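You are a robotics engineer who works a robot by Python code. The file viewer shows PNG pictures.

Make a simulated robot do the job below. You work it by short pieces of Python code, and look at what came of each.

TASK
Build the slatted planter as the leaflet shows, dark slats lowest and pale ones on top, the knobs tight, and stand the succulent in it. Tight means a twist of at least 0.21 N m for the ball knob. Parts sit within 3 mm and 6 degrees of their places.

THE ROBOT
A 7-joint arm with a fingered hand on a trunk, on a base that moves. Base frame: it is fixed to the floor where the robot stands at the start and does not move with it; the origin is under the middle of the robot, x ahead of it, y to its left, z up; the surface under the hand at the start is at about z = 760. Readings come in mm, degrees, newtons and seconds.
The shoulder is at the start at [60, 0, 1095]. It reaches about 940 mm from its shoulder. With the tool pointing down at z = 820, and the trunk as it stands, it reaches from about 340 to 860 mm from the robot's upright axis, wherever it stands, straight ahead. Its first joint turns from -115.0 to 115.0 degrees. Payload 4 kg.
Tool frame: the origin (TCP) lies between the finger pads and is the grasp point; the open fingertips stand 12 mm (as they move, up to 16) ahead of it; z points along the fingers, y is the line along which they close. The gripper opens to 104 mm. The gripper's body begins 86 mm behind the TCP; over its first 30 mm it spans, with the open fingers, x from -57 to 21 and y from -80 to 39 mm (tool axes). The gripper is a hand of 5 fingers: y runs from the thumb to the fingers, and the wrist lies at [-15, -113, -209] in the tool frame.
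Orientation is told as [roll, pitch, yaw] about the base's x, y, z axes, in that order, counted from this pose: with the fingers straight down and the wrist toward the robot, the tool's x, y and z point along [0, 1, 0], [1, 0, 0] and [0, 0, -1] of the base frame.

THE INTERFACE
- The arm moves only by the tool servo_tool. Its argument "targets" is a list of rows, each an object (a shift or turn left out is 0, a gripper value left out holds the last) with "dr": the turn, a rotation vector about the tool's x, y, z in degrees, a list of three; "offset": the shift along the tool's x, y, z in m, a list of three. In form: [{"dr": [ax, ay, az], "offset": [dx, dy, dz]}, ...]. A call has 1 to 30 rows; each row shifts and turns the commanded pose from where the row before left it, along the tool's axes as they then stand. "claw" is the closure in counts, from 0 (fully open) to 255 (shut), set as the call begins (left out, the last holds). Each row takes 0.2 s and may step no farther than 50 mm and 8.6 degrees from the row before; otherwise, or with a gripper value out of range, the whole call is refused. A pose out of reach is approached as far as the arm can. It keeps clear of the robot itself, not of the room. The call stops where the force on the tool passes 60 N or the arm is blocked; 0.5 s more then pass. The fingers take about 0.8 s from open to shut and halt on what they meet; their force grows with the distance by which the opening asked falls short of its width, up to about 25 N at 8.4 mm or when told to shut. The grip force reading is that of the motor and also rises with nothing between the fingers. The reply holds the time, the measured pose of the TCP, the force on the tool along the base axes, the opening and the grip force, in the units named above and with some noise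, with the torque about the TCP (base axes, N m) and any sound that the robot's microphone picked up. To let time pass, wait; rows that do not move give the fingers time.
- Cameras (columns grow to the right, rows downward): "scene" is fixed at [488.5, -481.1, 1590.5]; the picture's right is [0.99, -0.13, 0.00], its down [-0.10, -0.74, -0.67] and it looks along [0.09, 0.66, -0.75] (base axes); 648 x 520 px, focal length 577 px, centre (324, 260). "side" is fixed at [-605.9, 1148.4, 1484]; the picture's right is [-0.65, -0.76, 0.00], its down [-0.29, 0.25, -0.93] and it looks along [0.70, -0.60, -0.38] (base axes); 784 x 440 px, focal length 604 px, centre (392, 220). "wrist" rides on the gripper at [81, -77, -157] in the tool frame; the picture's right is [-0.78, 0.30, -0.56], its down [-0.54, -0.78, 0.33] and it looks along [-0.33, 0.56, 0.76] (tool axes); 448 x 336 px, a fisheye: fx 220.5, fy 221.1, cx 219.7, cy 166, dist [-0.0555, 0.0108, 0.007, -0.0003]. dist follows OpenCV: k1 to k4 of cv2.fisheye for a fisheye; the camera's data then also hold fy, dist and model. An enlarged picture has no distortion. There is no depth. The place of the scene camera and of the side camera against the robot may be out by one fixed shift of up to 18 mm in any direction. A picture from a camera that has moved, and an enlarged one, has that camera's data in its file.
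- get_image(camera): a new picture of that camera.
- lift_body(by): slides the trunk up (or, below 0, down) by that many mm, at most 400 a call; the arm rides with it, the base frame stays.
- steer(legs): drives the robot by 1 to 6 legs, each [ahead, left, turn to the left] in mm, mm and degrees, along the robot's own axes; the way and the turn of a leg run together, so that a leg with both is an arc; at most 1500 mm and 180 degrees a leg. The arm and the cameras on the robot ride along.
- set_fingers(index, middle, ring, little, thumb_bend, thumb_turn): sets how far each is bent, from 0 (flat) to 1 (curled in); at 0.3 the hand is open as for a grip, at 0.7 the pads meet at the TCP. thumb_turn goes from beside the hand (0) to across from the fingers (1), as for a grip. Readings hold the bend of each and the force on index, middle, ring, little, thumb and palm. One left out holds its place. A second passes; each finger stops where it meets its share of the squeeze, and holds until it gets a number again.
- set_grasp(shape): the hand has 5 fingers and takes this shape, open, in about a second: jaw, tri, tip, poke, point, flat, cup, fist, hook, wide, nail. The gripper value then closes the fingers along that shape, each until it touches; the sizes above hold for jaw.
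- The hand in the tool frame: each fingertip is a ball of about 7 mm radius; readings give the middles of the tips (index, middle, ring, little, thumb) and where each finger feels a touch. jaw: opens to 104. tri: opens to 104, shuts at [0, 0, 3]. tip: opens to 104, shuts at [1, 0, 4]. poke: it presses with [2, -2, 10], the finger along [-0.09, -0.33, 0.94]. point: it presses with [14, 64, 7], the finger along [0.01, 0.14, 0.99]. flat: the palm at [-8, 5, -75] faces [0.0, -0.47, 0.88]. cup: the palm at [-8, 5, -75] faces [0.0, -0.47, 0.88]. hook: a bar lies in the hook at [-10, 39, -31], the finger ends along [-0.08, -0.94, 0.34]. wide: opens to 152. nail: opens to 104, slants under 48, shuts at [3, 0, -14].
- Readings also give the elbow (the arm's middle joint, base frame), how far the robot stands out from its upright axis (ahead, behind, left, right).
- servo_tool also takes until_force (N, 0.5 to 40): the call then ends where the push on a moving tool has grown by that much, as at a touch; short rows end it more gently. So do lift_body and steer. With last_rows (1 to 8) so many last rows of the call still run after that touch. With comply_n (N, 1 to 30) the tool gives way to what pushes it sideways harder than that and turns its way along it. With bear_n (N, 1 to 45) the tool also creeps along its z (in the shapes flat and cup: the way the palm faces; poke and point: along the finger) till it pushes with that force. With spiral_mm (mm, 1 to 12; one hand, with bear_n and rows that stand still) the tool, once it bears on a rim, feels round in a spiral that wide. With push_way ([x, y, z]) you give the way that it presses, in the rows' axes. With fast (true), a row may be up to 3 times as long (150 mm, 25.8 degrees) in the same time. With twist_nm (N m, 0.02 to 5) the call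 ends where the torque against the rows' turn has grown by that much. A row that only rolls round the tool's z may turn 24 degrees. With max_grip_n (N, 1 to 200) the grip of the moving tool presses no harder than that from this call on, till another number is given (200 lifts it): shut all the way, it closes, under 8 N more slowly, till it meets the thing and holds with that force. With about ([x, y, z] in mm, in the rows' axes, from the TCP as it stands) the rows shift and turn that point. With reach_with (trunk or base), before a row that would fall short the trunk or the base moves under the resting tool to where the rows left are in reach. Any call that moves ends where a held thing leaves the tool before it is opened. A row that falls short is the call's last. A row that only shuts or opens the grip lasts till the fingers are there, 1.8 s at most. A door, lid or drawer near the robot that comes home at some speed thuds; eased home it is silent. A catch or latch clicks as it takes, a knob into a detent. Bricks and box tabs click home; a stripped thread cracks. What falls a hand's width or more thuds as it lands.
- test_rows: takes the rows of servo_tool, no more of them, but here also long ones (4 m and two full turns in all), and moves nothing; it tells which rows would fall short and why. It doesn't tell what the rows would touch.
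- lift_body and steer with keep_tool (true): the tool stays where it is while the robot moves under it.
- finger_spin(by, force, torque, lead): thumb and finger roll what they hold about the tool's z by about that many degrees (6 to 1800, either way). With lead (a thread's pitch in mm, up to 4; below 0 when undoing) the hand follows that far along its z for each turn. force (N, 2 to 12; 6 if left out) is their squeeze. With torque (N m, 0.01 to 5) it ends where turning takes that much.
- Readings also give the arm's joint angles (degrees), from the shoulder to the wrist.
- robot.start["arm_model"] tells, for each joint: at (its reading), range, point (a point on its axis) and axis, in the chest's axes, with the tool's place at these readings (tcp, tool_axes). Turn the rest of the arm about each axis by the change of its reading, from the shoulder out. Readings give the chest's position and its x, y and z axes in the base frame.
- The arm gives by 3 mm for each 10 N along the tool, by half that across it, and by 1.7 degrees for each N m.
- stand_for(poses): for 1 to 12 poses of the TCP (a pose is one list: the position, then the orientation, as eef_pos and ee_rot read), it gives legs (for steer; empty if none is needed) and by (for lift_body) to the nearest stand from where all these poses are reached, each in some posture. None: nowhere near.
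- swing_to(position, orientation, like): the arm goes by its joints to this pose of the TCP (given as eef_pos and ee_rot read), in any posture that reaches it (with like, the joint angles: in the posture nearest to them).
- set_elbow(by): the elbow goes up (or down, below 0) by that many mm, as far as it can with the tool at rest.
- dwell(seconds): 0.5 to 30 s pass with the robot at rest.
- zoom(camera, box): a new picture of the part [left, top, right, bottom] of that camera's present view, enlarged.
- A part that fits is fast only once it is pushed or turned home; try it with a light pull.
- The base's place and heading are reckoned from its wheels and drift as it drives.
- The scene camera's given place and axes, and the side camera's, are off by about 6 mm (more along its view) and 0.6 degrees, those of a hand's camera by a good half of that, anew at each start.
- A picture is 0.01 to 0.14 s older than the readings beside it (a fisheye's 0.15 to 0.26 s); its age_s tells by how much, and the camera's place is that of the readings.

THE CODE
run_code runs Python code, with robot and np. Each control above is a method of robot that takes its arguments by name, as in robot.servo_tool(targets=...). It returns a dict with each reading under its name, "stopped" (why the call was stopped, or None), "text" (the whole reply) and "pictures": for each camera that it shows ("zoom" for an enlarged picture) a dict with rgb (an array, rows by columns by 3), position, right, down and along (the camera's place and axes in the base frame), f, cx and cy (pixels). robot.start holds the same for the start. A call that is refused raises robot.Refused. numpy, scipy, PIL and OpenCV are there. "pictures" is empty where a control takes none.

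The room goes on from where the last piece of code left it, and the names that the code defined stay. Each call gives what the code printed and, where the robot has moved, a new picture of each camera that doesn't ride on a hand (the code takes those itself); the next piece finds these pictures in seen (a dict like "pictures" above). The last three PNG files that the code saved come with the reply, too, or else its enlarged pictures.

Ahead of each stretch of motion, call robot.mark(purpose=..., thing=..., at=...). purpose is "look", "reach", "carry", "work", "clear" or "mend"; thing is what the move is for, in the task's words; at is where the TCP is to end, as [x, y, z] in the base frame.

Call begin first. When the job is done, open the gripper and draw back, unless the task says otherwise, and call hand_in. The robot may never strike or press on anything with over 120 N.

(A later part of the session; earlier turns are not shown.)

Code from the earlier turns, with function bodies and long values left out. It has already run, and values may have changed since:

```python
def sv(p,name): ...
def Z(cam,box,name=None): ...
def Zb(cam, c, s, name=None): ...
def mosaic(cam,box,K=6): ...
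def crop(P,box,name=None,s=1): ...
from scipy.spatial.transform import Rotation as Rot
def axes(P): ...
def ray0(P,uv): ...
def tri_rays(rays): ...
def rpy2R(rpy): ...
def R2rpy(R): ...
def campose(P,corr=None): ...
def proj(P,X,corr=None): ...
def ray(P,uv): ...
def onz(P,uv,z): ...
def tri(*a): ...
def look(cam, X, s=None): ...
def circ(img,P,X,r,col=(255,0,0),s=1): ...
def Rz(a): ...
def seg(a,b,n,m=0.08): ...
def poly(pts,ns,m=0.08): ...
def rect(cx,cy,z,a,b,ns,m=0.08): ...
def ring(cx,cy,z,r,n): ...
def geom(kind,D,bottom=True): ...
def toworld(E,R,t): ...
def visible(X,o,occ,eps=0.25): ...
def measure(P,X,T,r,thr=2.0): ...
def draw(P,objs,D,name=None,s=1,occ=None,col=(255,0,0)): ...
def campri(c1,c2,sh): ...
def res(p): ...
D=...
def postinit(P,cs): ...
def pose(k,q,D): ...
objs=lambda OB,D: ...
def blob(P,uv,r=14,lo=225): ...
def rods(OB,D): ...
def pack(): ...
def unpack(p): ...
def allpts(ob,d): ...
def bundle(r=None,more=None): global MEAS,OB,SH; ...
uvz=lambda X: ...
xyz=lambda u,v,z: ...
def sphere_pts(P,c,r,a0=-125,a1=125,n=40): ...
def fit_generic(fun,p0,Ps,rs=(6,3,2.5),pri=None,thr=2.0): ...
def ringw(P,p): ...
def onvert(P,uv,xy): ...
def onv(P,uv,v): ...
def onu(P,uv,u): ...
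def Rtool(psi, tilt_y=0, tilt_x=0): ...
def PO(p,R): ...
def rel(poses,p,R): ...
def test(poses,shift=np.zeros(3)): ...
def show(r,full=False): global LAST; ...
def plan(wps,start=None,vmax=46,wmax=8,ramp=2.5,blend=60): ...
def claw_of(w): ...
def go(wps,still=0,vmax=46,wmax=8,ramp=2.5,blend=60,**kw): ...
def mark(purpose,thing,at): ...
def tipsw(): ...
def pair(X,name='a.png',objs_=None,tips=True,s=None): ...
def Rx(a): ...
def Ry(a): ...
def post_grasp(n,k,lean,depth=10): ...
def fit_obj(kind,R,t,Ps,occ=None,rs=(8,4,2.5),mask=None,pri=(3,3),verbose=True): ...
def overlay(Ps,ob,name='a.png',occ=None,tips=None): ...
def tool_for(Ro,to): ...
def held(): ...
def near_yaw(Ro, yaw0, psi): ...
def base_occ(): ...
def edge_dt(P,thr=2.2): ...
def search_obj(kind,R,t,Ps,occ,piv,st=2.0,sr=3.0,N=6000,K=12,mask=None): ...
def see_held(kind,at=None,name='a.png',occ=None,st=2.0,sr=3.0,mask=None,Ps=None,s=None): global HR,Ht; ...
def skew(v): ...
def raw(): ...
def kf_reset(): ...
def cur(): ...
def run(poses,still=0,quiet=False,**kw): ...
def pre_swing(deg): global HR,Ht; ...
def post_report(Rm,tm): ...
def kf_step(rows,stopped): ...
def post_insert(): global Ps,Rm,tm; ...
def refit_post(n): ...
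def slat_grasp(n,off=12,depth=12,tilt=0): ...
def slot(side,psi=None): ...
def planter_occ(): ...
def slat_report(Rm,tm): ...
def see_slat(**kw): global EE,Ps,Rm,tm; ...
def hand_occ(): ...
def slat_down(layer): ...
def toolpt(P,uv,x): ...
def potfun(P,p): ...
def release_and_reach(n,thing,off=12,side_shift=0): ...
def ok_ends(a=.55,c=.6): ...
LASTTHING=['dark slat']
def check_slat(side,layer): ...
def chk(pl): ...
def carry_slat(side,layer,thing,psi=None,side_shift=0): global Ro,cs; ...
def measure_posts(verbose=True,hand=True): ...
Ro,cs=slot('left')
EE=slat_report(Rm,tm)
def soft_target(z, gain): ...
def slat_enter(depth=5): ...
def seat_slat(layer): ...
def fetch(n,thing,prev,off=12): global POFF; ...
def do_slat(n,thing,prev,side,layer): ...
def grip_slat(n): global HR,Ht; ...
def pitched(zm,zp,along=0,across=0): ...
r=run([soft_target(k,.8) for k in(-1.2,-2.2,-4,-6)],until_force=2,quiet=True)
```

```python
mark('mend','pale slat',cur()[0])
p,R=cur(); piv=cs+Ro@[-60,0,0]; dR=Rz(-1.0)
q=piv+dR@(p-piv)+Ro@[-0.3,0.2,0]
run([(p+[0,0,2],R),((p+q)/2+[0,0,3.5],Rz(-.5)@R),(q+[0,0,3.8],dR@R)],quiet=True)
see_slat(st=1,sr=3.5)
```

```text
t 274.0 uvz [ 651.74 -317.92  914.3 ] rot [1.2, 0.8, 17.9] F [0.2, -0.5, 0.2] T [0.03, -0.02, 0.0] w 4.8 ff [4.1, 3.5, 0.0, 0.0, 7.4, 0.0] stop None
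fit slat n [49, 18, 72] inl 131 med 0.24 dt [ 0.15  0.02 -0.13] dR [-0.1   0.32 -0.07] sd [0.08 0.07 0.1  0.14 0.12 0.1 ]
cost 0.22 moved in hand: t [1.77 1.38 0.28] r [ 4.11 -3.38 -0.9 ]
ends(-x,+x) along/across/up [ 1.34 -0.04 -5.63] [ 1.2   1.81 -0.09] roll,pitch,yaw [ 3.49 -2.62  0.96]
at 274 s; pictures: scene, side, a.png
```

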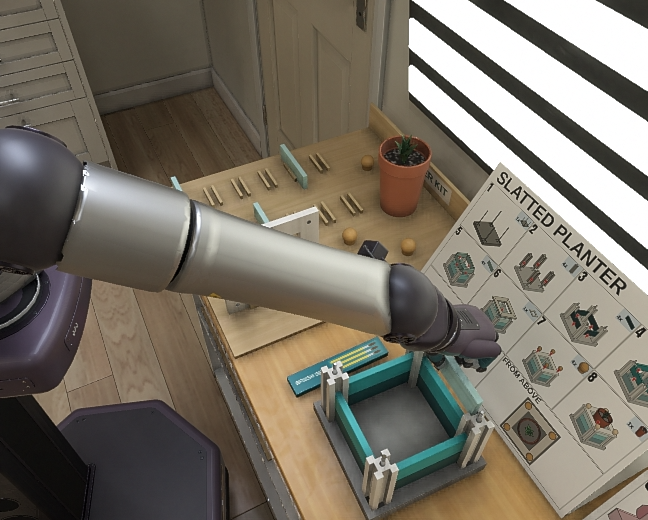

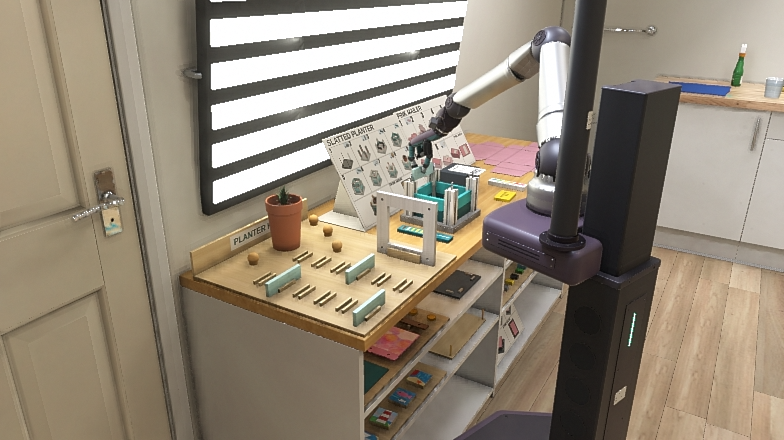

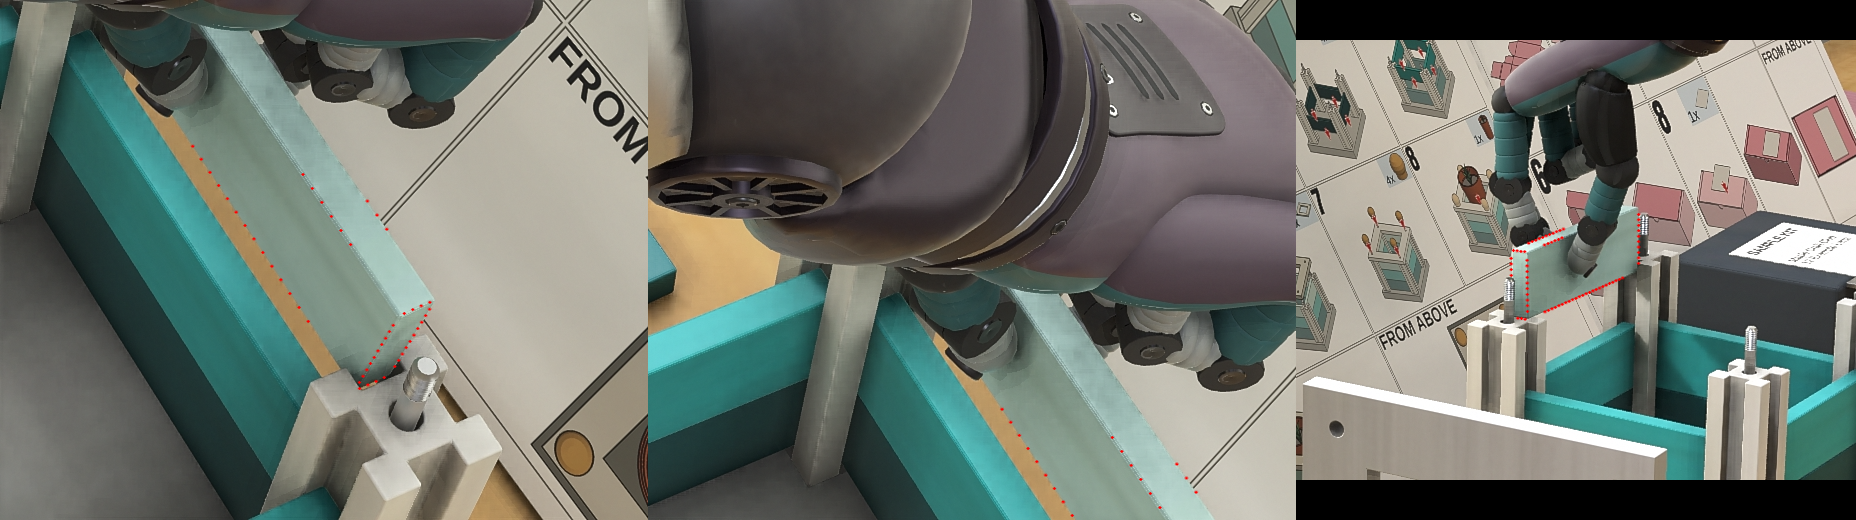

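```python
def pivot_move(piv,deg,shift):
    p,R=cur(); dR=Rot.from_rotvec(Ro[:,1]*np.radians(deg)).as_matrix(); return piv+dR@(p-piv)+Ro@np.array(shift,float),dR@R
go([pivot_move(cs+Ro@[-60,0,-4],-2.0,[-0.6,0,-0.3])],vmax=4,wmax=1.4,quiet=True)
see_slat(st=1,sr=3.5)
```

```text
t 275.1 uvz [ 651.27 -320.51  917.  ] rot [3.0, 0.8, 17.8] F [-0.2, 0.0, 0.8] T [0.03, -0.01, -0.01] w 4.8 ff [4.0, 3.5, 0.0, 0.0, 7.4, 0.0] stop None
fit slat n [43, 16, 74] inl 128 med 0.26 dt [ 0.06  0.05 -0.22] dR [ 0.09 -0.14 -0.03] sd [0.08 0.06 0.09 0.12 0.13 0.1 ]
cost 0.21 moved in hand: t [0.18 0.22 0.68] r [ 0.26 -0.25  0.08]
ends(-x,+x) along/across/up [ 0.84 -0.01 -6.28] [0.48 1.68 2.9 ] roll,pitch,yaw [ 3.73 -4.36  0.95]
at 275 s; pictures: scene, side, a.png
```

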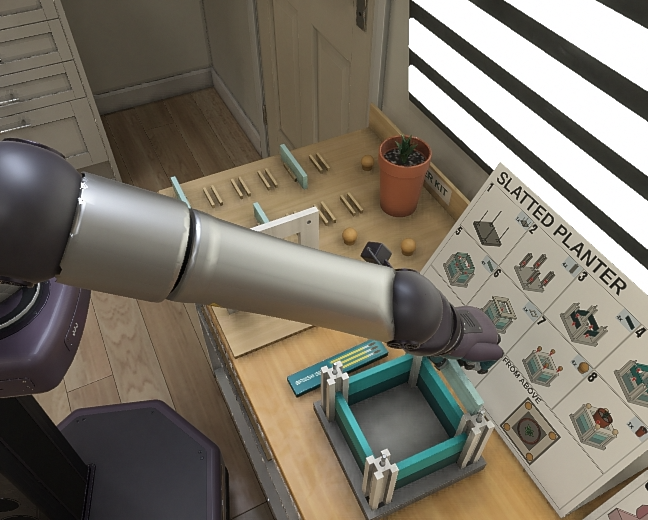

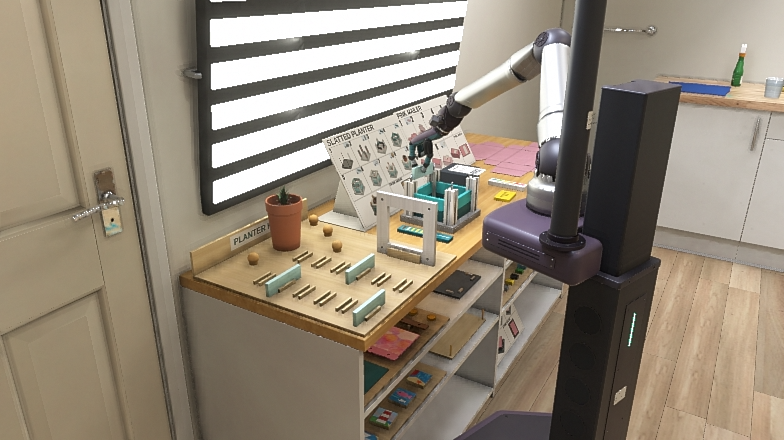

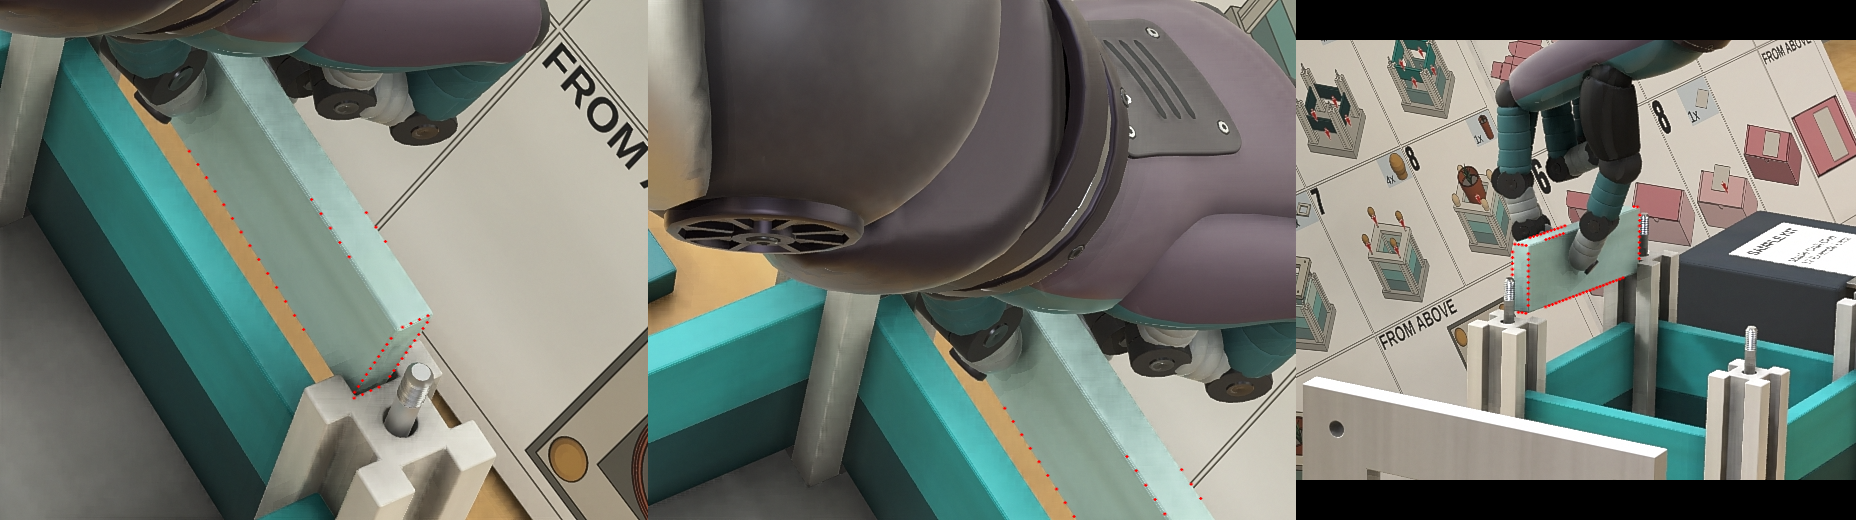

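```python
go([pitched(-5.5,2.2,0.2,0)],vmax=4,wmax=1.5,quiet=True); see_slat(st=1,sr=2.5)
if abs(EE[1,1])<1.1 and EE[1,0]<1.1 and EE[0,2]<-2:
    mark('carry','pale slat',tool_for(Ro,np.r_[cs[:2],891])[0])
    ac=0.3*EE[1,1]
    r=run([pitched(-5.7,z,0,ac) for z in(0.8,-1,-3,-5.7)],until_force=2,quiet=True); see_slat(st=1,sr=3)
    if not r['stopped'] and EE[:,2].max()<-2.5 and abs(EE[0,2]-EE[1,2])<2.5: slat_down(2)
```

```text
t 276.6 uvz [ 649.69 -321.45  917.3 ] rot [2.6, -2.9, 16.8] F [-0.1, -0.6, 0.5] T [0.05, 0.04, 0.02] w 4.8 ff [4.6, 3.0, 0.0, 0.1, 7.7, 0.0] stop None
fit slat n [36, 12, 67] inl 112 med 0.22 dt [-0.02 -0.14 -0.18] dR [-0.14 -0.32 -0.32] sd [0.08 0.07 0.11 0.16 0.12 0.1 ]
cost 0.22 moved in hand: t [-1.2  -0.75 -1.4 ] r [-1.42  2.09 -0.62]
ends(-x,+x) along/across/up [ 0.52 -0.86 -6.23] [-0.09  0.76  5.76] roll,pitch,yaw [-1.42 -5.74  0.7 ]
t 278.2 uvz [ 651.06 -319.28  912.1 ] rot [-2.3, -1.5, 16.0] F [0.6, -0.9, 0.3] T [0.05, -0.03, 0.0] w 4.8 ff [5.2, 2.8, 0.0, 0.1, 7.6, 0.1] stop stopped in row 4: the force on the tool changed by as much as was asked; the commanded pose now lies on the row's line, as far along as the tool got
fit slat n [43, 18, 69] inl 128 med 0.27 dt [ 0.27 -0.24 -0.04] dR [-0.23  0.22 -0.28] sd [0.07 0.07 0.09 0.14 0.11 0.1 ]
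cost 0.28 moved in hand: t [-0.54  0.55  2.67] r [-0.09  4.16  0.2 ]
ends(-x,+x) along/across/up [  1.83   0.21 -10.95] [ 1.37 -0.34 -0.44] roll,pitch,yaw [-0.2  -5.02 -0.27]
at 278 s; pictures: scene, side, a.png
```

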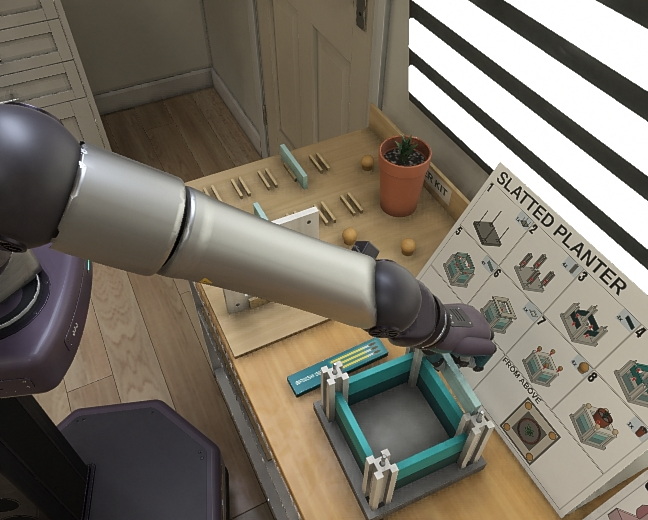

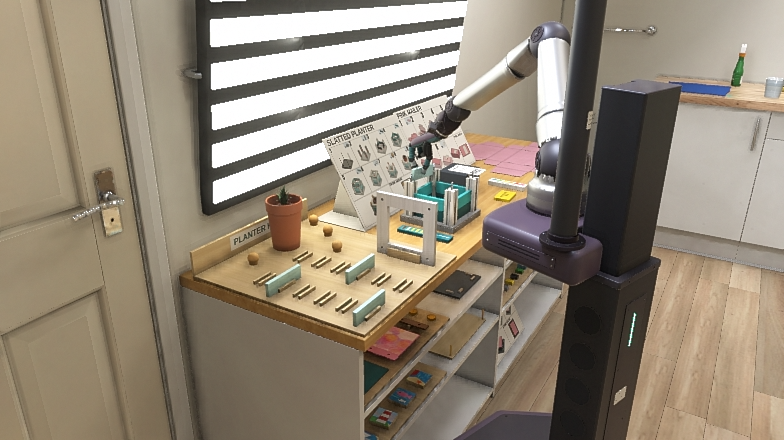

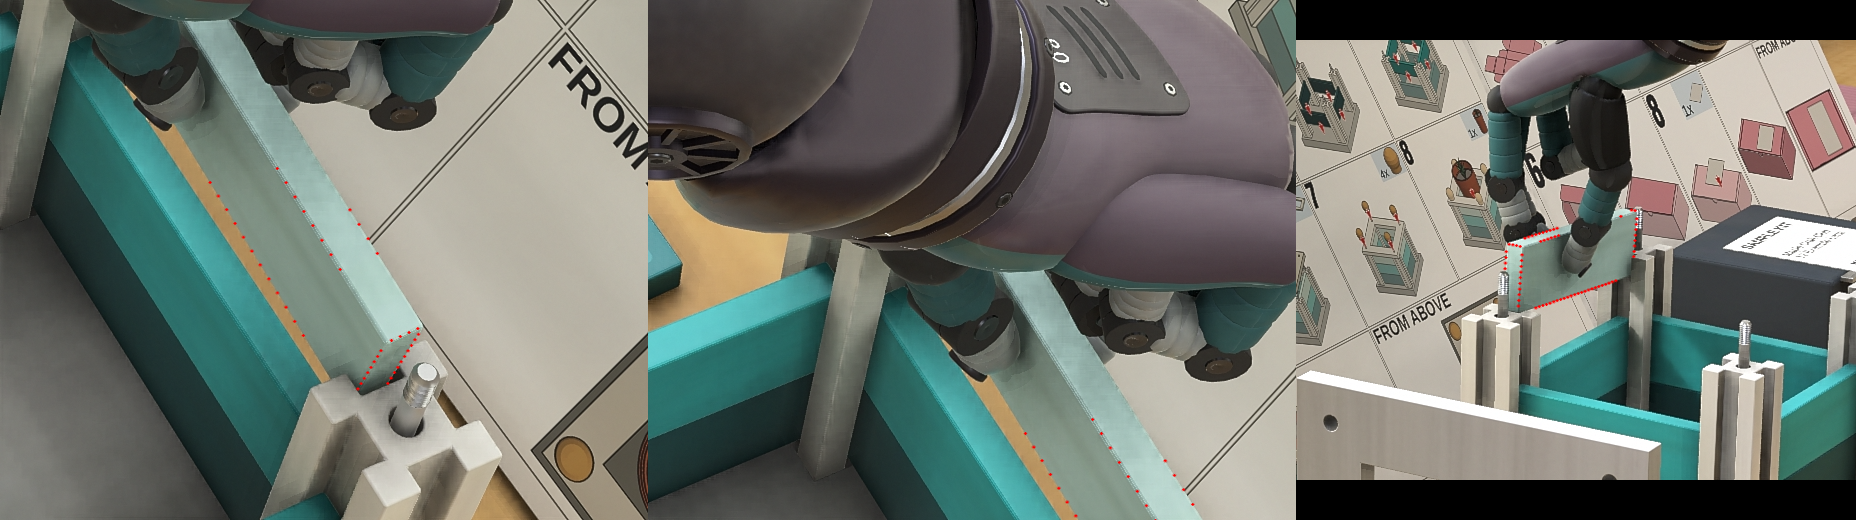

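```python
mark('mend','pale slat',cur()[0])
p,R=cur()
run([(p+Ro@[-1.2,0,.8],R),(p+Ro@[-2.6,0,1.2],R)],quiet=True); see_slat(st=1,sr=3.5)
```

```text
t 279.0 uvz [ 650.98 -321.68  913.9 ] rot [-1.7, -1.5, 16.0] F [0.0, -0.4, 0.3] T [0.01, -0.05, 0.0] w 4.8 ff [4.7, 3.0, 0.0, 0.1, 7.6, 0.1] stop None
fit slat n [40, 17, 67] inl 120 med 0.23 dt [ 0.13  0.04 -0.07] dR [-0.13  0.02 -0.  ] sd [0.07 0.09 0.1  0.17 0.11 0.11]
cost 0.21 moved in hand: t [ 0.46  0.43 -0.16] r [ 0.31 -1.21 -0.45]
ends(-x,+x) along/across/up [-1.16 -0.39 -8.4 ] [-1.43 -0.14 -0.42] roll,pitch,yaw [ 0.15 -3.81  0.12]
at 279 s; pictures: scene, side, a.png
```

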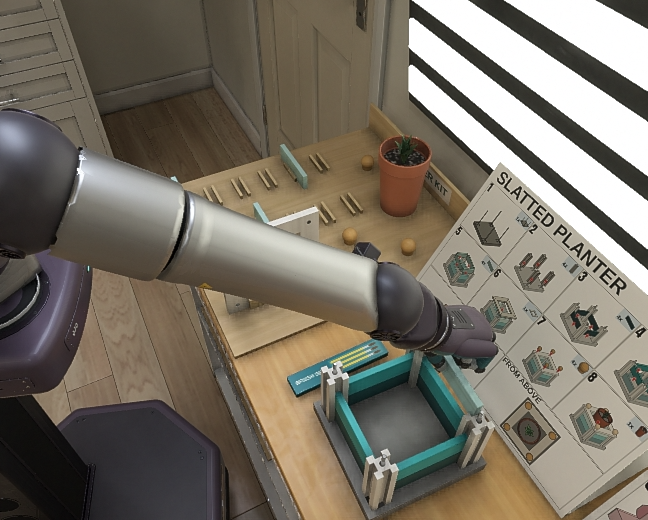

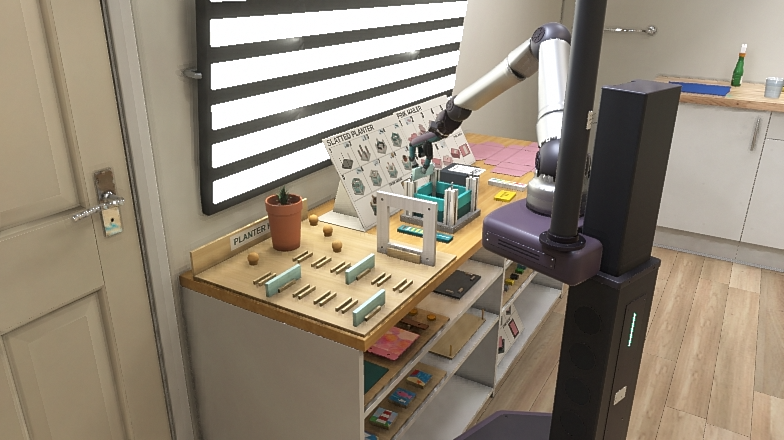

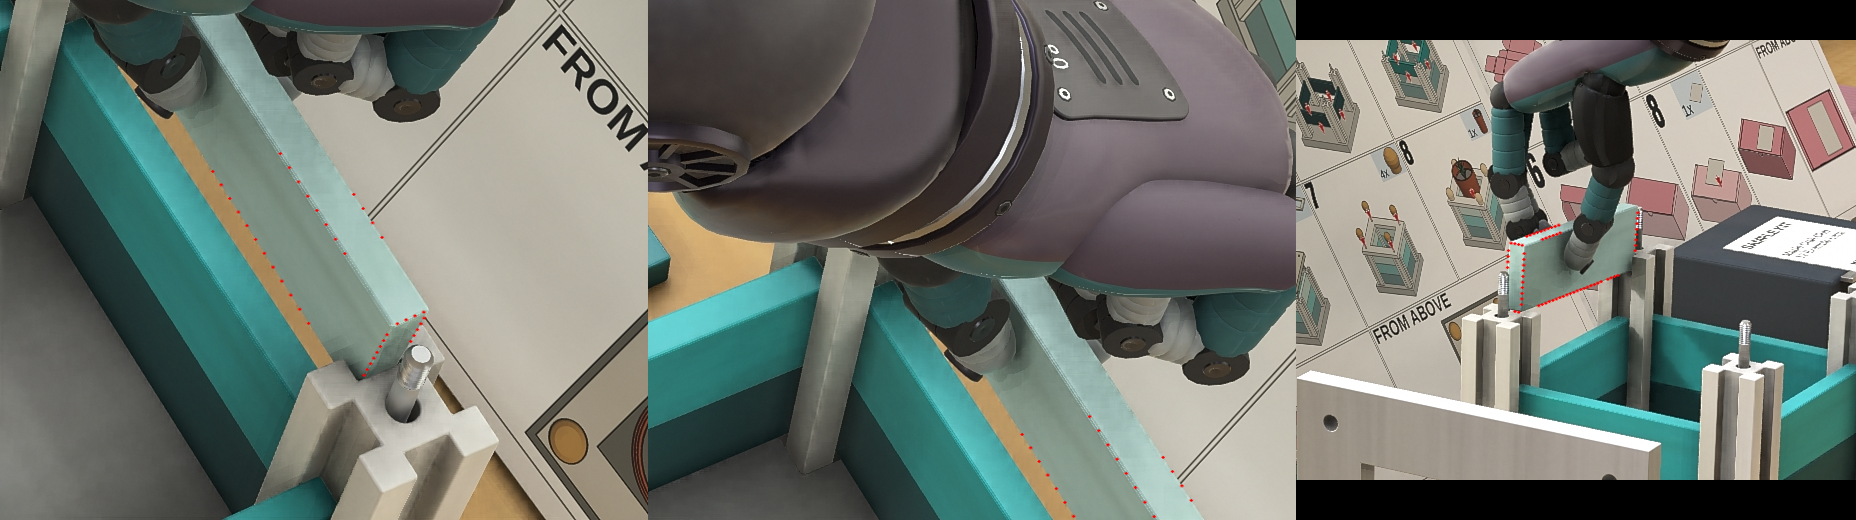

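```python
mark('carry','pale slat',tool_for(Ro,np.r_[cs[:2],891])[0])
r=run([pivot_move(cs+Ro@[-60,0,-6],a,[0.1*a,0,0.3*a]) for a in(.8,1.8,2.8,3.6)],until_force=2,quiet=True); see_slat(st=1,sr=3)
if not r['stopped'] and EE[:,2].max()<-2.5 and abs(EE[0,2]-EE[1,2])<3: slat_down(2)
```

```text
t 280.3 uvz [ 650.75 -319.27  911.4 ] rot [-5.4, -1.6, 16.0] F [0.7, 0.1, -0.2] T [0.01, 0.02, -0.01] w 4.8 ff [4.7, 3.0, 0.1, 0.0, 7.5, 0.0] stop None
fit slat n [46, 23, 54] inl 119 med 0.23 dt [-0.21  0.3   0.08] dR [-0.07 -0.08  0.15] sd [0.1  0.11 0.16 0.23 0.12 0.14]
cost 0.21 moved in hand: t [ 0.41 -0.   -0.53] r [-0.02 -0.07  0.09]
ends(-x,+x) along/across/up [-0.53 -0.3  -6.67] [-0.53 -0.24 -6.38] roll,pitch,yaw [ 0.13 -0.14  0.03]
t 281.4 uvz [ 651.64 -318.52  881.8 ] rot [-5.5, -1.5, 16.0] F [-1.0, 0.1, -0.9] T [-0.03, 0.01, -0.02] w 4.8 ff [4.4, 3.0, 0.0, 0.0, 7.7, 0.1] stop None
   n 4 err [0. 0. 0.] [-0.  0.  0.] raw [ 0.35  1.16 -1.82] J [39.2, 50.1, 31.2, 90.1, -14.0, 10.5, -30.3] chest z 1096.7
t 282.6 uvz [ 652.4  -318.46  880.2 ] rot [-5.5, -1.5, 16.1] F [1.1, -0.2, 0.0] T [-0.02, -0.03, 0.03] w 5.0 ff [4.9, 3.1, 0.1, 0.0, 8.3, 0.0] stop stopped in row 3: the force on the tool changed by as much as was asked; the commanded pose now lies on the row's line, as far along as the tool got
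   n 5 err [0.5  0.73 7.05] [0.28 0.18 0.03] raw [1.05 1.46 7.08] J [39.1, 50.4, 31.0, 90.0, -14.0, 10.3, -30.3] chest z 1096.7
bottom by reckoning 0.4940627357136691
at 283 s; pictures: scene, side, a.png
```

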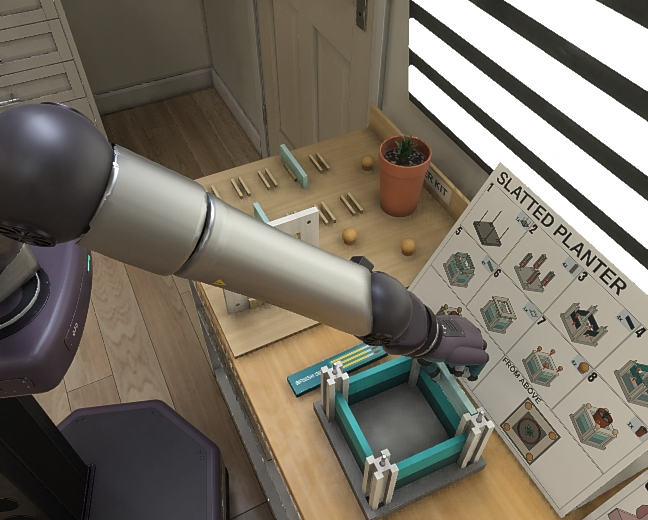

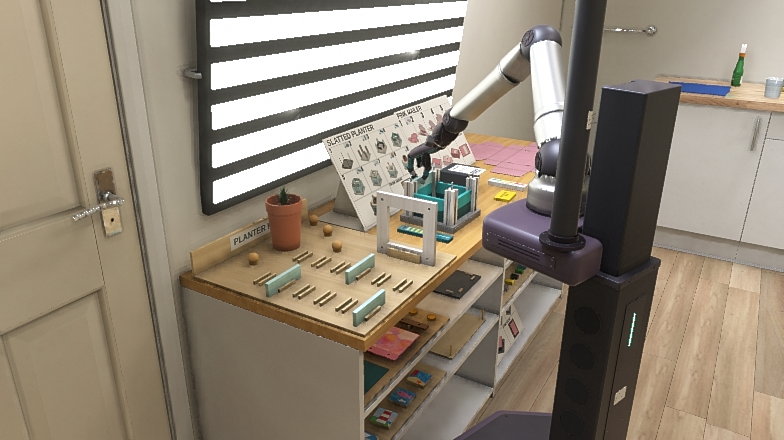

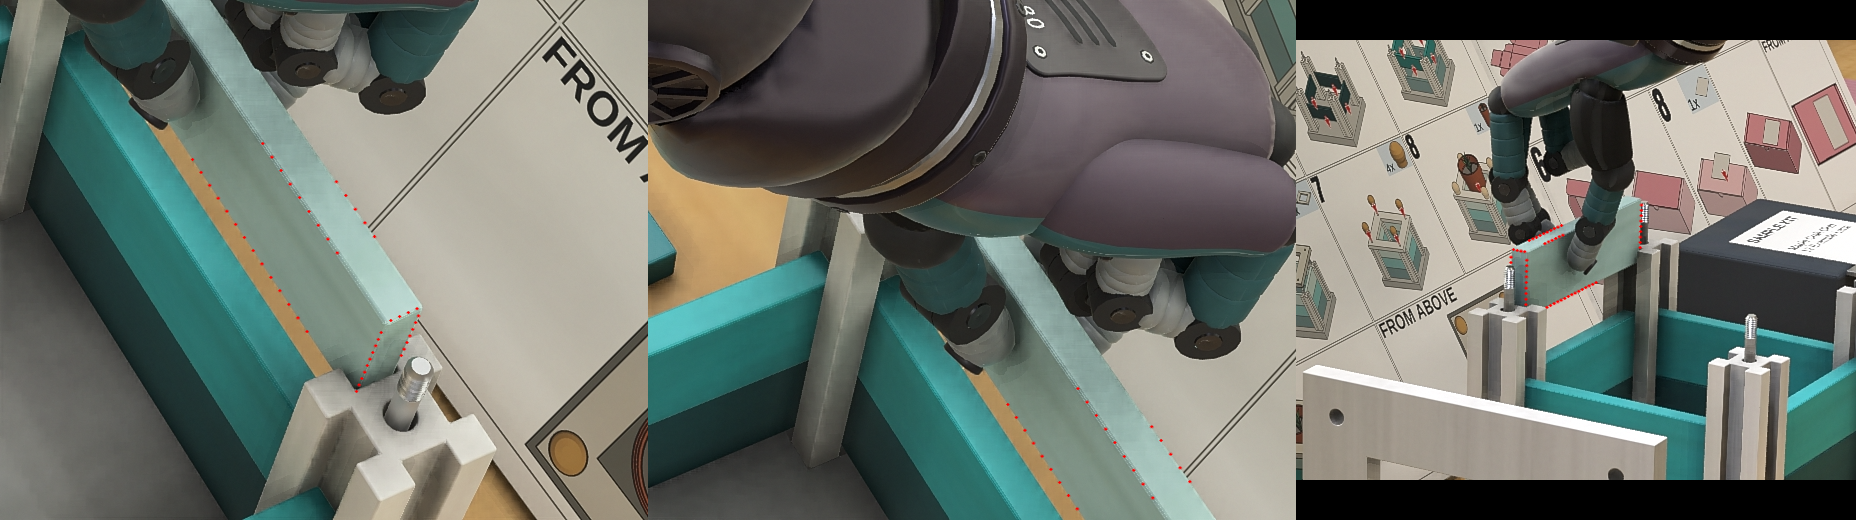

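```python
def seat_slat(layer):
    global cs
    for k in range(4):
        big=np.abs(EE[:,:2]).max()
        if big<1.2 and EE[:,2].min()<4.5: break
        go([soft_target(2.6,.85 if k==0 else .7)],vmax=4.5,wmax=1.3,quiet=True); see_slat(st=1,sr=1.5)
    for k in range(2):
        z=EE[:,2].min(); zs=[q for q in(1.3,0,-1.5,-3.2) if q<z-.3] or [-3.2]
        r=run([soft_target(q,.7) for q in zs],until_force=2,quiet=True); see_slat(st=1,sr=2)
        if EE[:,2].max()<-1.2 and abs(EE[0,2]-EE[1,2])<2.2 and np.abs(EE[:,:2]).max()<2.2: slat_down(layer); return True
        if r['stopped'] or abs(EE[0,2]-EE[1,2])>1.5 or np.abs(EE[:,:2]).max()>1.1: break
    print('NOT IN'); return False
print(do_slat('s4','pale slat',('far',2),'near',2))
```

```text
t 284.1 uvz [ 651.51 -319.22  879.5 ] rot [-5.5, -1.5, 16.1] F [0.0, 0.0, -0.9] T [0.01, 0.01, 0.01] w 26.5 ff [0.0, 0.0, 0.1, 0.0, 0.0, 0.2] stop None
t 289.6 uvz [695.07 303.29 799.9 ] rot [0.0, -0.1, 18.8] F [0.0, 0.3, 0.3] T [0.05, 0.01, -0.01] w 26.5 ff [0.0, 0.0, 0.0, 0.1, 0.0, 0.1] stop None
   n 21 err [-0.3  -0.97  1.98] [ 0.06 -0.03  0.01] raw [-0.41 -1.81  2.71] J [-66.9, 62.2, -22.2, 78.7, -20.5, 12.8, 61.2] chest z 1095.1
far 2 off [ 0.56 -0.38  0.88] rot [-0.05 -0.23  0.05]
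A [-0.16  0.4  -0.55] n246 e0.34 | B [0.36 0.65 0.02] n226 e0.30 | C [ 0.32  0.09 -0.89] n224 e0.28 | D [-0.61  0.34  0.17] n251 e0.35
t 291.2 uvz [695.1  303.39 799.6 ] rot [0.0, -0.2, 18.8] F [1.7, 1.2, 0.2] T [0.05, -0.05, -0.04] w 6.2 ff [5.1, 3.2, 0.0, 0.1, 6.7, 0.0] stop None
[[10.0, 8.9, 3.8], [-8.9, 8.9, 2.6], [-0.4, -12.5, 3.1]]
room: frame 25.2 rods 6.5
t 296.6 uvz [ 514.17 -313.86  929.2 ] rot [0.0, -0.2, 16.5] F [0.3, -0.5, -0.6] T [0.02, -0.05, -0.03] w 6.0 ff [4.5, 2.9, 0.0, 0.1, 7.6, 0.0] stop None
   n 20 err [ 2.48  0.69 -0.54] [ 0.03 -0.07  0.12] raw [ 3.67  1.26 -0.78] J [63.2, 36.8, 41.0, 108.1, 15.5, 17.5, -64.1] chest z 1095.5
fit slat n [42, 10, 62] inl 117 med 0.25 dt [-0.07 -0.05  0.04] dR [-0.2  -0.22 -0.02] sd [0.07 0.09 0.12 0.2  0.12 0.1 ]
cost 0.2 moved in hand: t [ 1.24  1.46 -0.12] r [-1.96 -0.41 -1.06]
ends(-x,+x) along/across/up [ 0.99 -6.54  9.04] [ 0.96 -4.09  8.16] roll,pitch,yaw [-2.04  0.4   1.18]
t 298.0 uvz [ 508.2  -313.72  923.6 ] rot [0.5, 1.9, 15.3] F [0.2, -0.2, 0.2] T [-0.03, 0.03, 0.0] w 6.0 ff [4.7, 2.9, 0.0, 0.1, 7.5, 0.0] stop None
fit slat n [48, 11, 74] inl 124 med 0.27 dt [-0.11 -0.14  0.12] dR [ 0.   -0.11  0.07] sd [0.07 0.07 0.1  0.14 0.1  0.08]
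cost 0.21 moved in hand: t [ 0.03 -3.6  -0.18] r [ 0.23  0.19 -0.03]
ends(-x,+x) along/across/up [0.36 2.91 2.7 ] [0.36 2.96 3.11] roll,pitch,yaw [ 0.22 -0.19  0.02]
t 299.0 uvz [ 508.89 -313.53  922.9 ] rot [0.5, 1.9, 15.3] F [0.2, -0.2, -0.5] T [0.0, 0.0, 0.0] w 6.0 ff [4.5, 2.9, 0.1, 0.0, 7.5, 0.1] stop None
fit slat n [46, 11, 74] inl 120 med 0.21 dt [-0.17  0.11  0.03] dR [0.2  0.02 0.16] sd [0.07 0.07 0.1  0.14 0.1  0.08]
cost 0.22 moved in hand: t [-0.23 -0.4   1.35] r [-0.11  0.5  -0.83]
ends(-x,+x) along/across/up [0.23 0.39 0.72] [0.21 2.11 1.82] roll,pitch,yaw [-0.12 -0.53  0.82]
t 299.6 uvz [ 509.77 -314.36  923.4 ] rot [-0.2, 1.7, 14.8] F [-0.5, -0.7, 0.4] T [-0.03, 0.03, -0.01] w 6.0 ff [4.6, 2.9, 0.0, 0.1, 7.4, 0.0] stop None
fit slat n [48, 14, 74] inl 127 med 0.22 dt [-0.15  0.16  0.17] dR [-0.28 -0.11  0.09] sd [0.06 0.07 0.09 0.13 0.09 0.08]
cost 0.21 moved in hand: t [-0.63 -0.78  0.02] r [-0.38 -0.1  -0.3 ]
ends(-x,+x) along/across/up [-0.6   0.62  2.72] [-0.61  1.26  2.5 ] roll,pitch,yaw [-0.38  0.11  0.31]
t 300.5 uvz [ 511.13 -314.4   924.1 ] rot [-0.4, 2.3, 14.2] F [0.2, 0.0, -0.8] T [0.01, 0.01, -0.02] w 6.0 ff [4.6, 3.0, 0.0, 0.0, 7.4, 0.0] stop None
fit slat n [42, 15, 73] inl 121 med 0.24 dt [0.   0.14 0.  ] dR [ 0.31  0.08 -0.  ] sd [0.06 0.07 0.1  0.13 0.1  0.08]
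cost 0.22 moved in hand: t [ 0.21  0.66 -0.81] r [ 0.33 -0.22  0.18]
ends(-x,+x) along/across/up [-0.13 -0.02  3.61] [-0.13 -0.39  3.15] roll,pitch,yaw [ 0.34  0.22 -0.18]
t 301.6 uvz [ 510.37 -314.15  917.3 ] rot [0.0, 1.8, 14.2] F [0.1, -0.7, 0.4] T [0.01, -0.01, 0.0] w 6.0 ff [4.8, 2.8, 0.0, 0.1, 7.7, 0.0] stop None
fit slat n [45, 13, 71] inl 118 med 0.24 dt [ 0.17  0.34 -0.25] dR [ 0.09  0.4  -0.01] sd [0.07 0.08 0.1  0.14 0.1  0.08]
cost 0.24 moved in hand: t [-0.71 -0.07  0.64] r [ 0.14  3.37 -0.18]
ends(-x,+x) along/across/up [ 1.45 -0.01 -7.31] [ 1.24  0.13 -0.24] roll,pitch,yaw [ 0.02 -3.38  0.07]
NOT IN
False
at 302 s; pictures: scene, side, a.png
```

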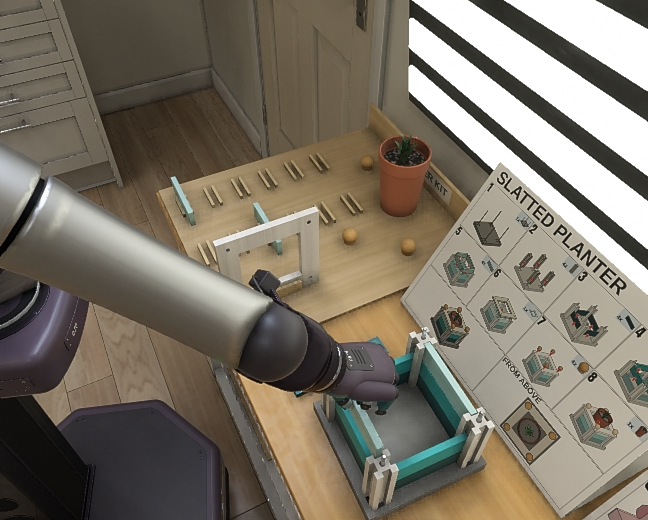

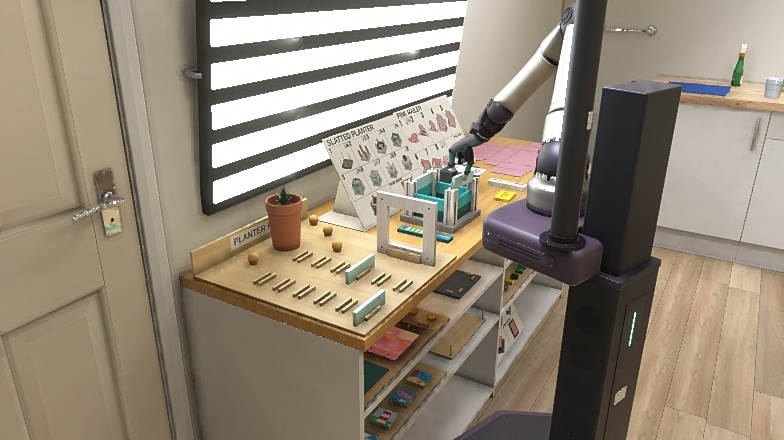

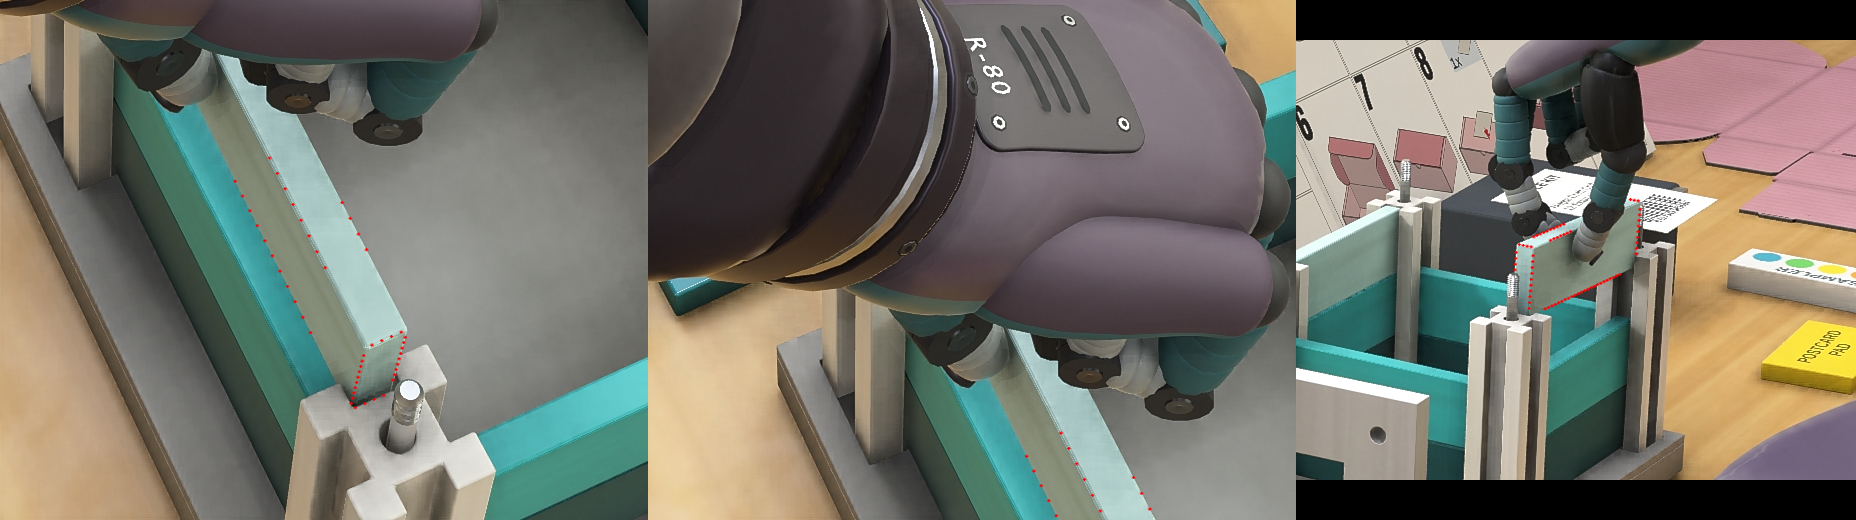

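```python
def unhook(layer):
    # one end in, the other on the rim: slide it to the groove's middle, then level
    i=int(np.argmax(EE[:,2])); s=1 if i==1 else -1
    mark('mend',LASTTHING[0],cur()[0]); p,R=cur()
    sh=np.array([-EE[i,0]-s*0.9,-EE[i,1]*.9,1.0])
    run([(p+Ro@(sh*[.5,.5,.7]),R),(p+Ro@sh,R)],quiet=True); see_slat(st=1,sr=3)
    mark('carry',LASTTHING[0],tool_for(Ro,np.r_[cs[:2],784+35.7*(layer+1)])[0])
    if EE[:,2].max()>-1.2 or abs(EE[0,2]-EE[1,2])>2.2:
        if s*EE[i,0]>.8 or abs(EE[i,1])>1.0: return False
        a=np.degrees((EE[i,2]-EE[1-i,2])/120)*s; lo=EE[1-i,2]
        r=run([pivot_move(cs+Ro@[-60*s,0,lo],a*f,[0,0,min(0,-4-lo)*f]) for f in(.25,.5,.75,1)],until_force=2,quiet=True); see_slat(st=1,sr=3)
    if EE[:,2].max()<-1.2 and abs(EE[0,2]-EE[1,2])<2.6: slat_down(layer); return True
    return False
print(unhook(2))
```

```text
t 302.3 uvz [ 510.56 -314.84  917.8 ] rot [0.0, 1.9, 14.3] F [-0.1, -0.2, -1.0] T [0.04, -0.02, 0.0] w 6.0 ff [4.5, 2.9, 0.1, 0.1, 7.5, 0.0] stop None
fit slat n [40, 11, 71] inl 115 med 0.29 dt [-0.01  0.14  0.01] dR [0.   0.3  0.16] sd [0.07 0.1  0.11 0.19 0.11 0.1 ]
cost 0.23 moved in hand: t [ 1.18  0.45 -0.13] r [ 0.24 -1.92  0.1 ]
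ends(-x,+x) along/across/up [-0.8  -0.39 -4.24] [-0.84 -0.34 -1.18] roll,pitch,yaw [ 0.33 -1.47  0.03]
t 303.6 uvz [ 510.33 -316.14  917.4 ] rot [-1.5, 1.8, 14.1] F [0.3, 1.5, -1.0] T [0.02, 0.05, 0.0] w 6.0 ff [4.7, 3.2, 0.0, 0.0, 7.5, 0.1] stop None
fit slat n [42, 14, 69] inl 113 med 0.29 dt [ 0.    0.34 -0.03] dR [-0.05  0.32  0.17] sd [0.09 0.13 0.12 0.19 0.11 0.1 ]
cost 0.24 moved in hand: t [-1.   -0.47 -0.47] r [-0.35 -0.   -0.13]
ends(-x,+x) along/across/up [-1.78 -0.27 -3.71] [-1.78  0.08 -3.73] roll,pitch,yaw [-0.02  0.01  0.17]
t 304.8 uvz [ 509.11 -314.45  887.4 ] rot [-1.5, 1.7, 14.1] F [-0.3, 0.3, -0.8] T [0.01, 0.0, -0.01] w 6.0 ff [4.6, 2.9, 0.0, 0.0, 7.6, 0.1] stop None
   n 4 err [0. 0. 0.] [-0.  0.  0.] raw [-3.84 -1.38 -0.63] J [58.6, 40.3, 36.3, 109.6, 13.5, 10.6, -62.2] chest z 1095.5
t 306.1 uvz [ 509.43 -314.14  884.5 ] rot [-1.5, 1.7, 14.1] F [0.3, -0.1, 0.2] T [0.01, 0.02, 0.0] w 6.0 ff [4.7, 3.1, 0.0, 0.0, 7.6, 0.0] stop stopped in row 4: the force on the tool changed by as much as was asked; the commanded pose now lies on the row's line, as far along as the tool got
   n 5 err [-1.9  -0.5   6.94] [ 0.   -0.08  0.  ] raw [-3.64 -0.98  6.97] J [58.6, 40.9, 36.3, 109.7, 13.3, 10.0, -62.3] chest z 1095.5
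bottom by reckoning 0.4355818442237478
True
at 306 s; pictures: scene, side, a.png
```

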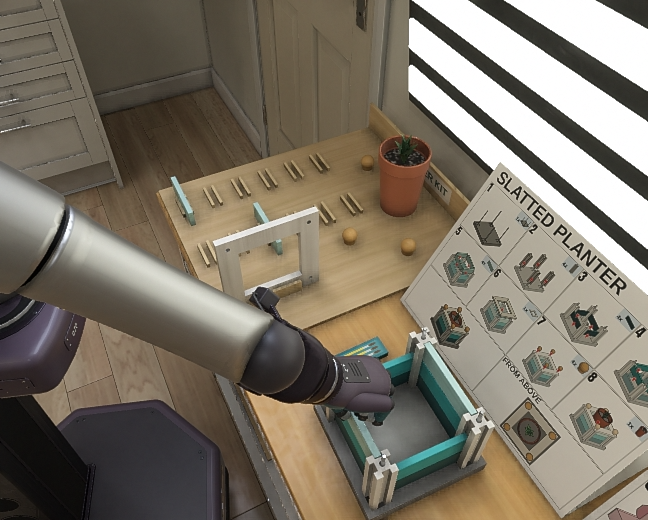

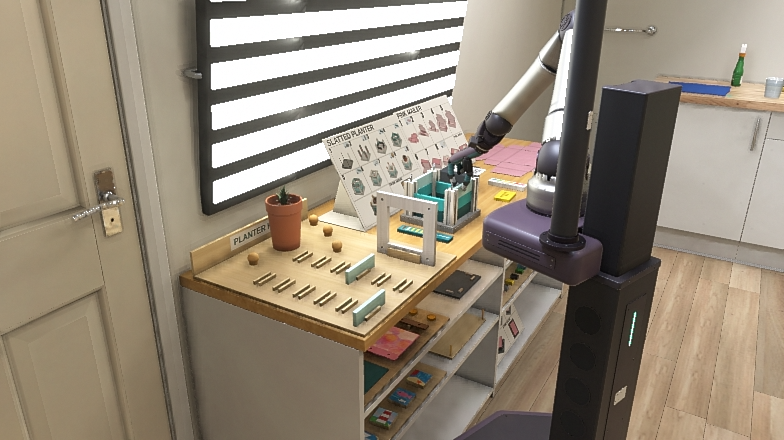

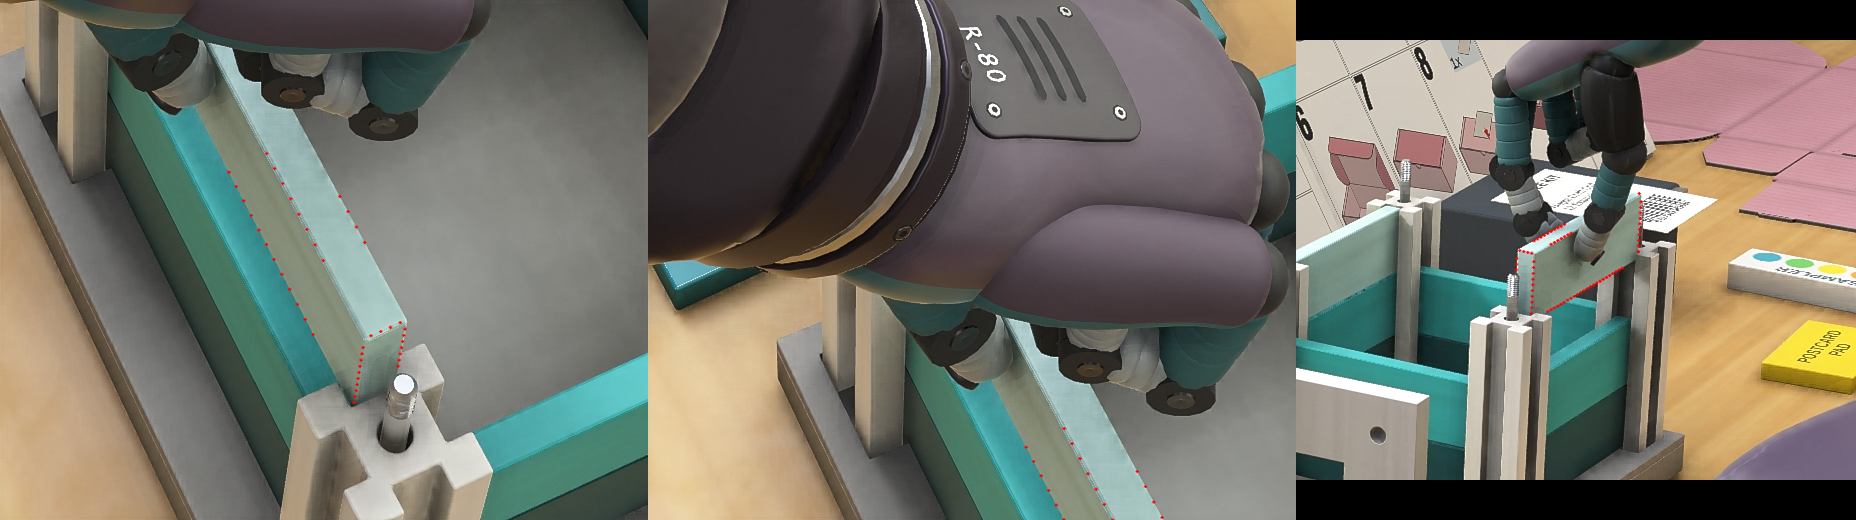

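```python
print(do_slat('s0','pale slat',('near',2),'right',2))
```

```text
t 307.7 uvz [ 509.39 -314.23  884.5 ] rot [-1.5, 1.7, 14.1] F [-0.2, 0.8, -0.3] T [0.01, 0.0, 0.02] w 26.5 ff [0.0, 0.0, 0.0, 0.0, 0.1, 0.0] stop None
t 313.4 uvz [457.39 190.22 930.3 ] rot [-0.2, 0.2, 18.5] F [0.6, -0.1, 0.0] T [-0.01, 0.01, 0.0] w 26.5 ff [0.1, 0.0, 0.0, 0.0, 0.0, 0.0] stop None
   KF reset; innovation [  47.1  -105.48  133.11] [-0.25  0.13 -0.39]
   n 20 err [  47.1  -105.48  133.11] [-0.25  0.13 -0.39] raw [  47.1  -105.48  133.11] J [87.9, -17.9, 145.7, 132.1, -71.5, 15.0, 110.2] chest z 1096.1
near 2 off [0.39 0.77 0.95] rot [-0.13 -0.2   0.15]
A [-0.3   0.52 -0.53] n167 e0.23 | B [0.33 0.61 0.19] n111 e0.32 | C [ 0.33  0.1  -0.87] n124 e0.30 | D [-0.62  0.31  0.16] n236 e0.33
t 315.2 uvz [457.77 190.09 930.4 ] rot [-0.2, 0.2, 18.5] F [-0.5, -0.5, 0.5] T [-0.02, 0.01, 0.0] w 0.0 ff [0.1, 0.1, 0.0, 0.1, 0.1, 0.1] stop None
t 315.7 uvz [457.77 190.09 930.3 ] rot [-0.2, 0.2, 18.5] F [0.8, -0.4, -0.3] T [0.0, 0.01, -0.01] w 0.0 ff [0.0, 0.1, 0.0, 0.0, 0.1, 0.0] stop None
[[8.5, 1.2, 3.8], [-8.9, 2.9, 2.3], [-0.3, -5.1, 1.6]]
False
at 316 s; pictures: scene, side, 708_zoom.png, 709_zoom.png, 710_zoom.png
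```

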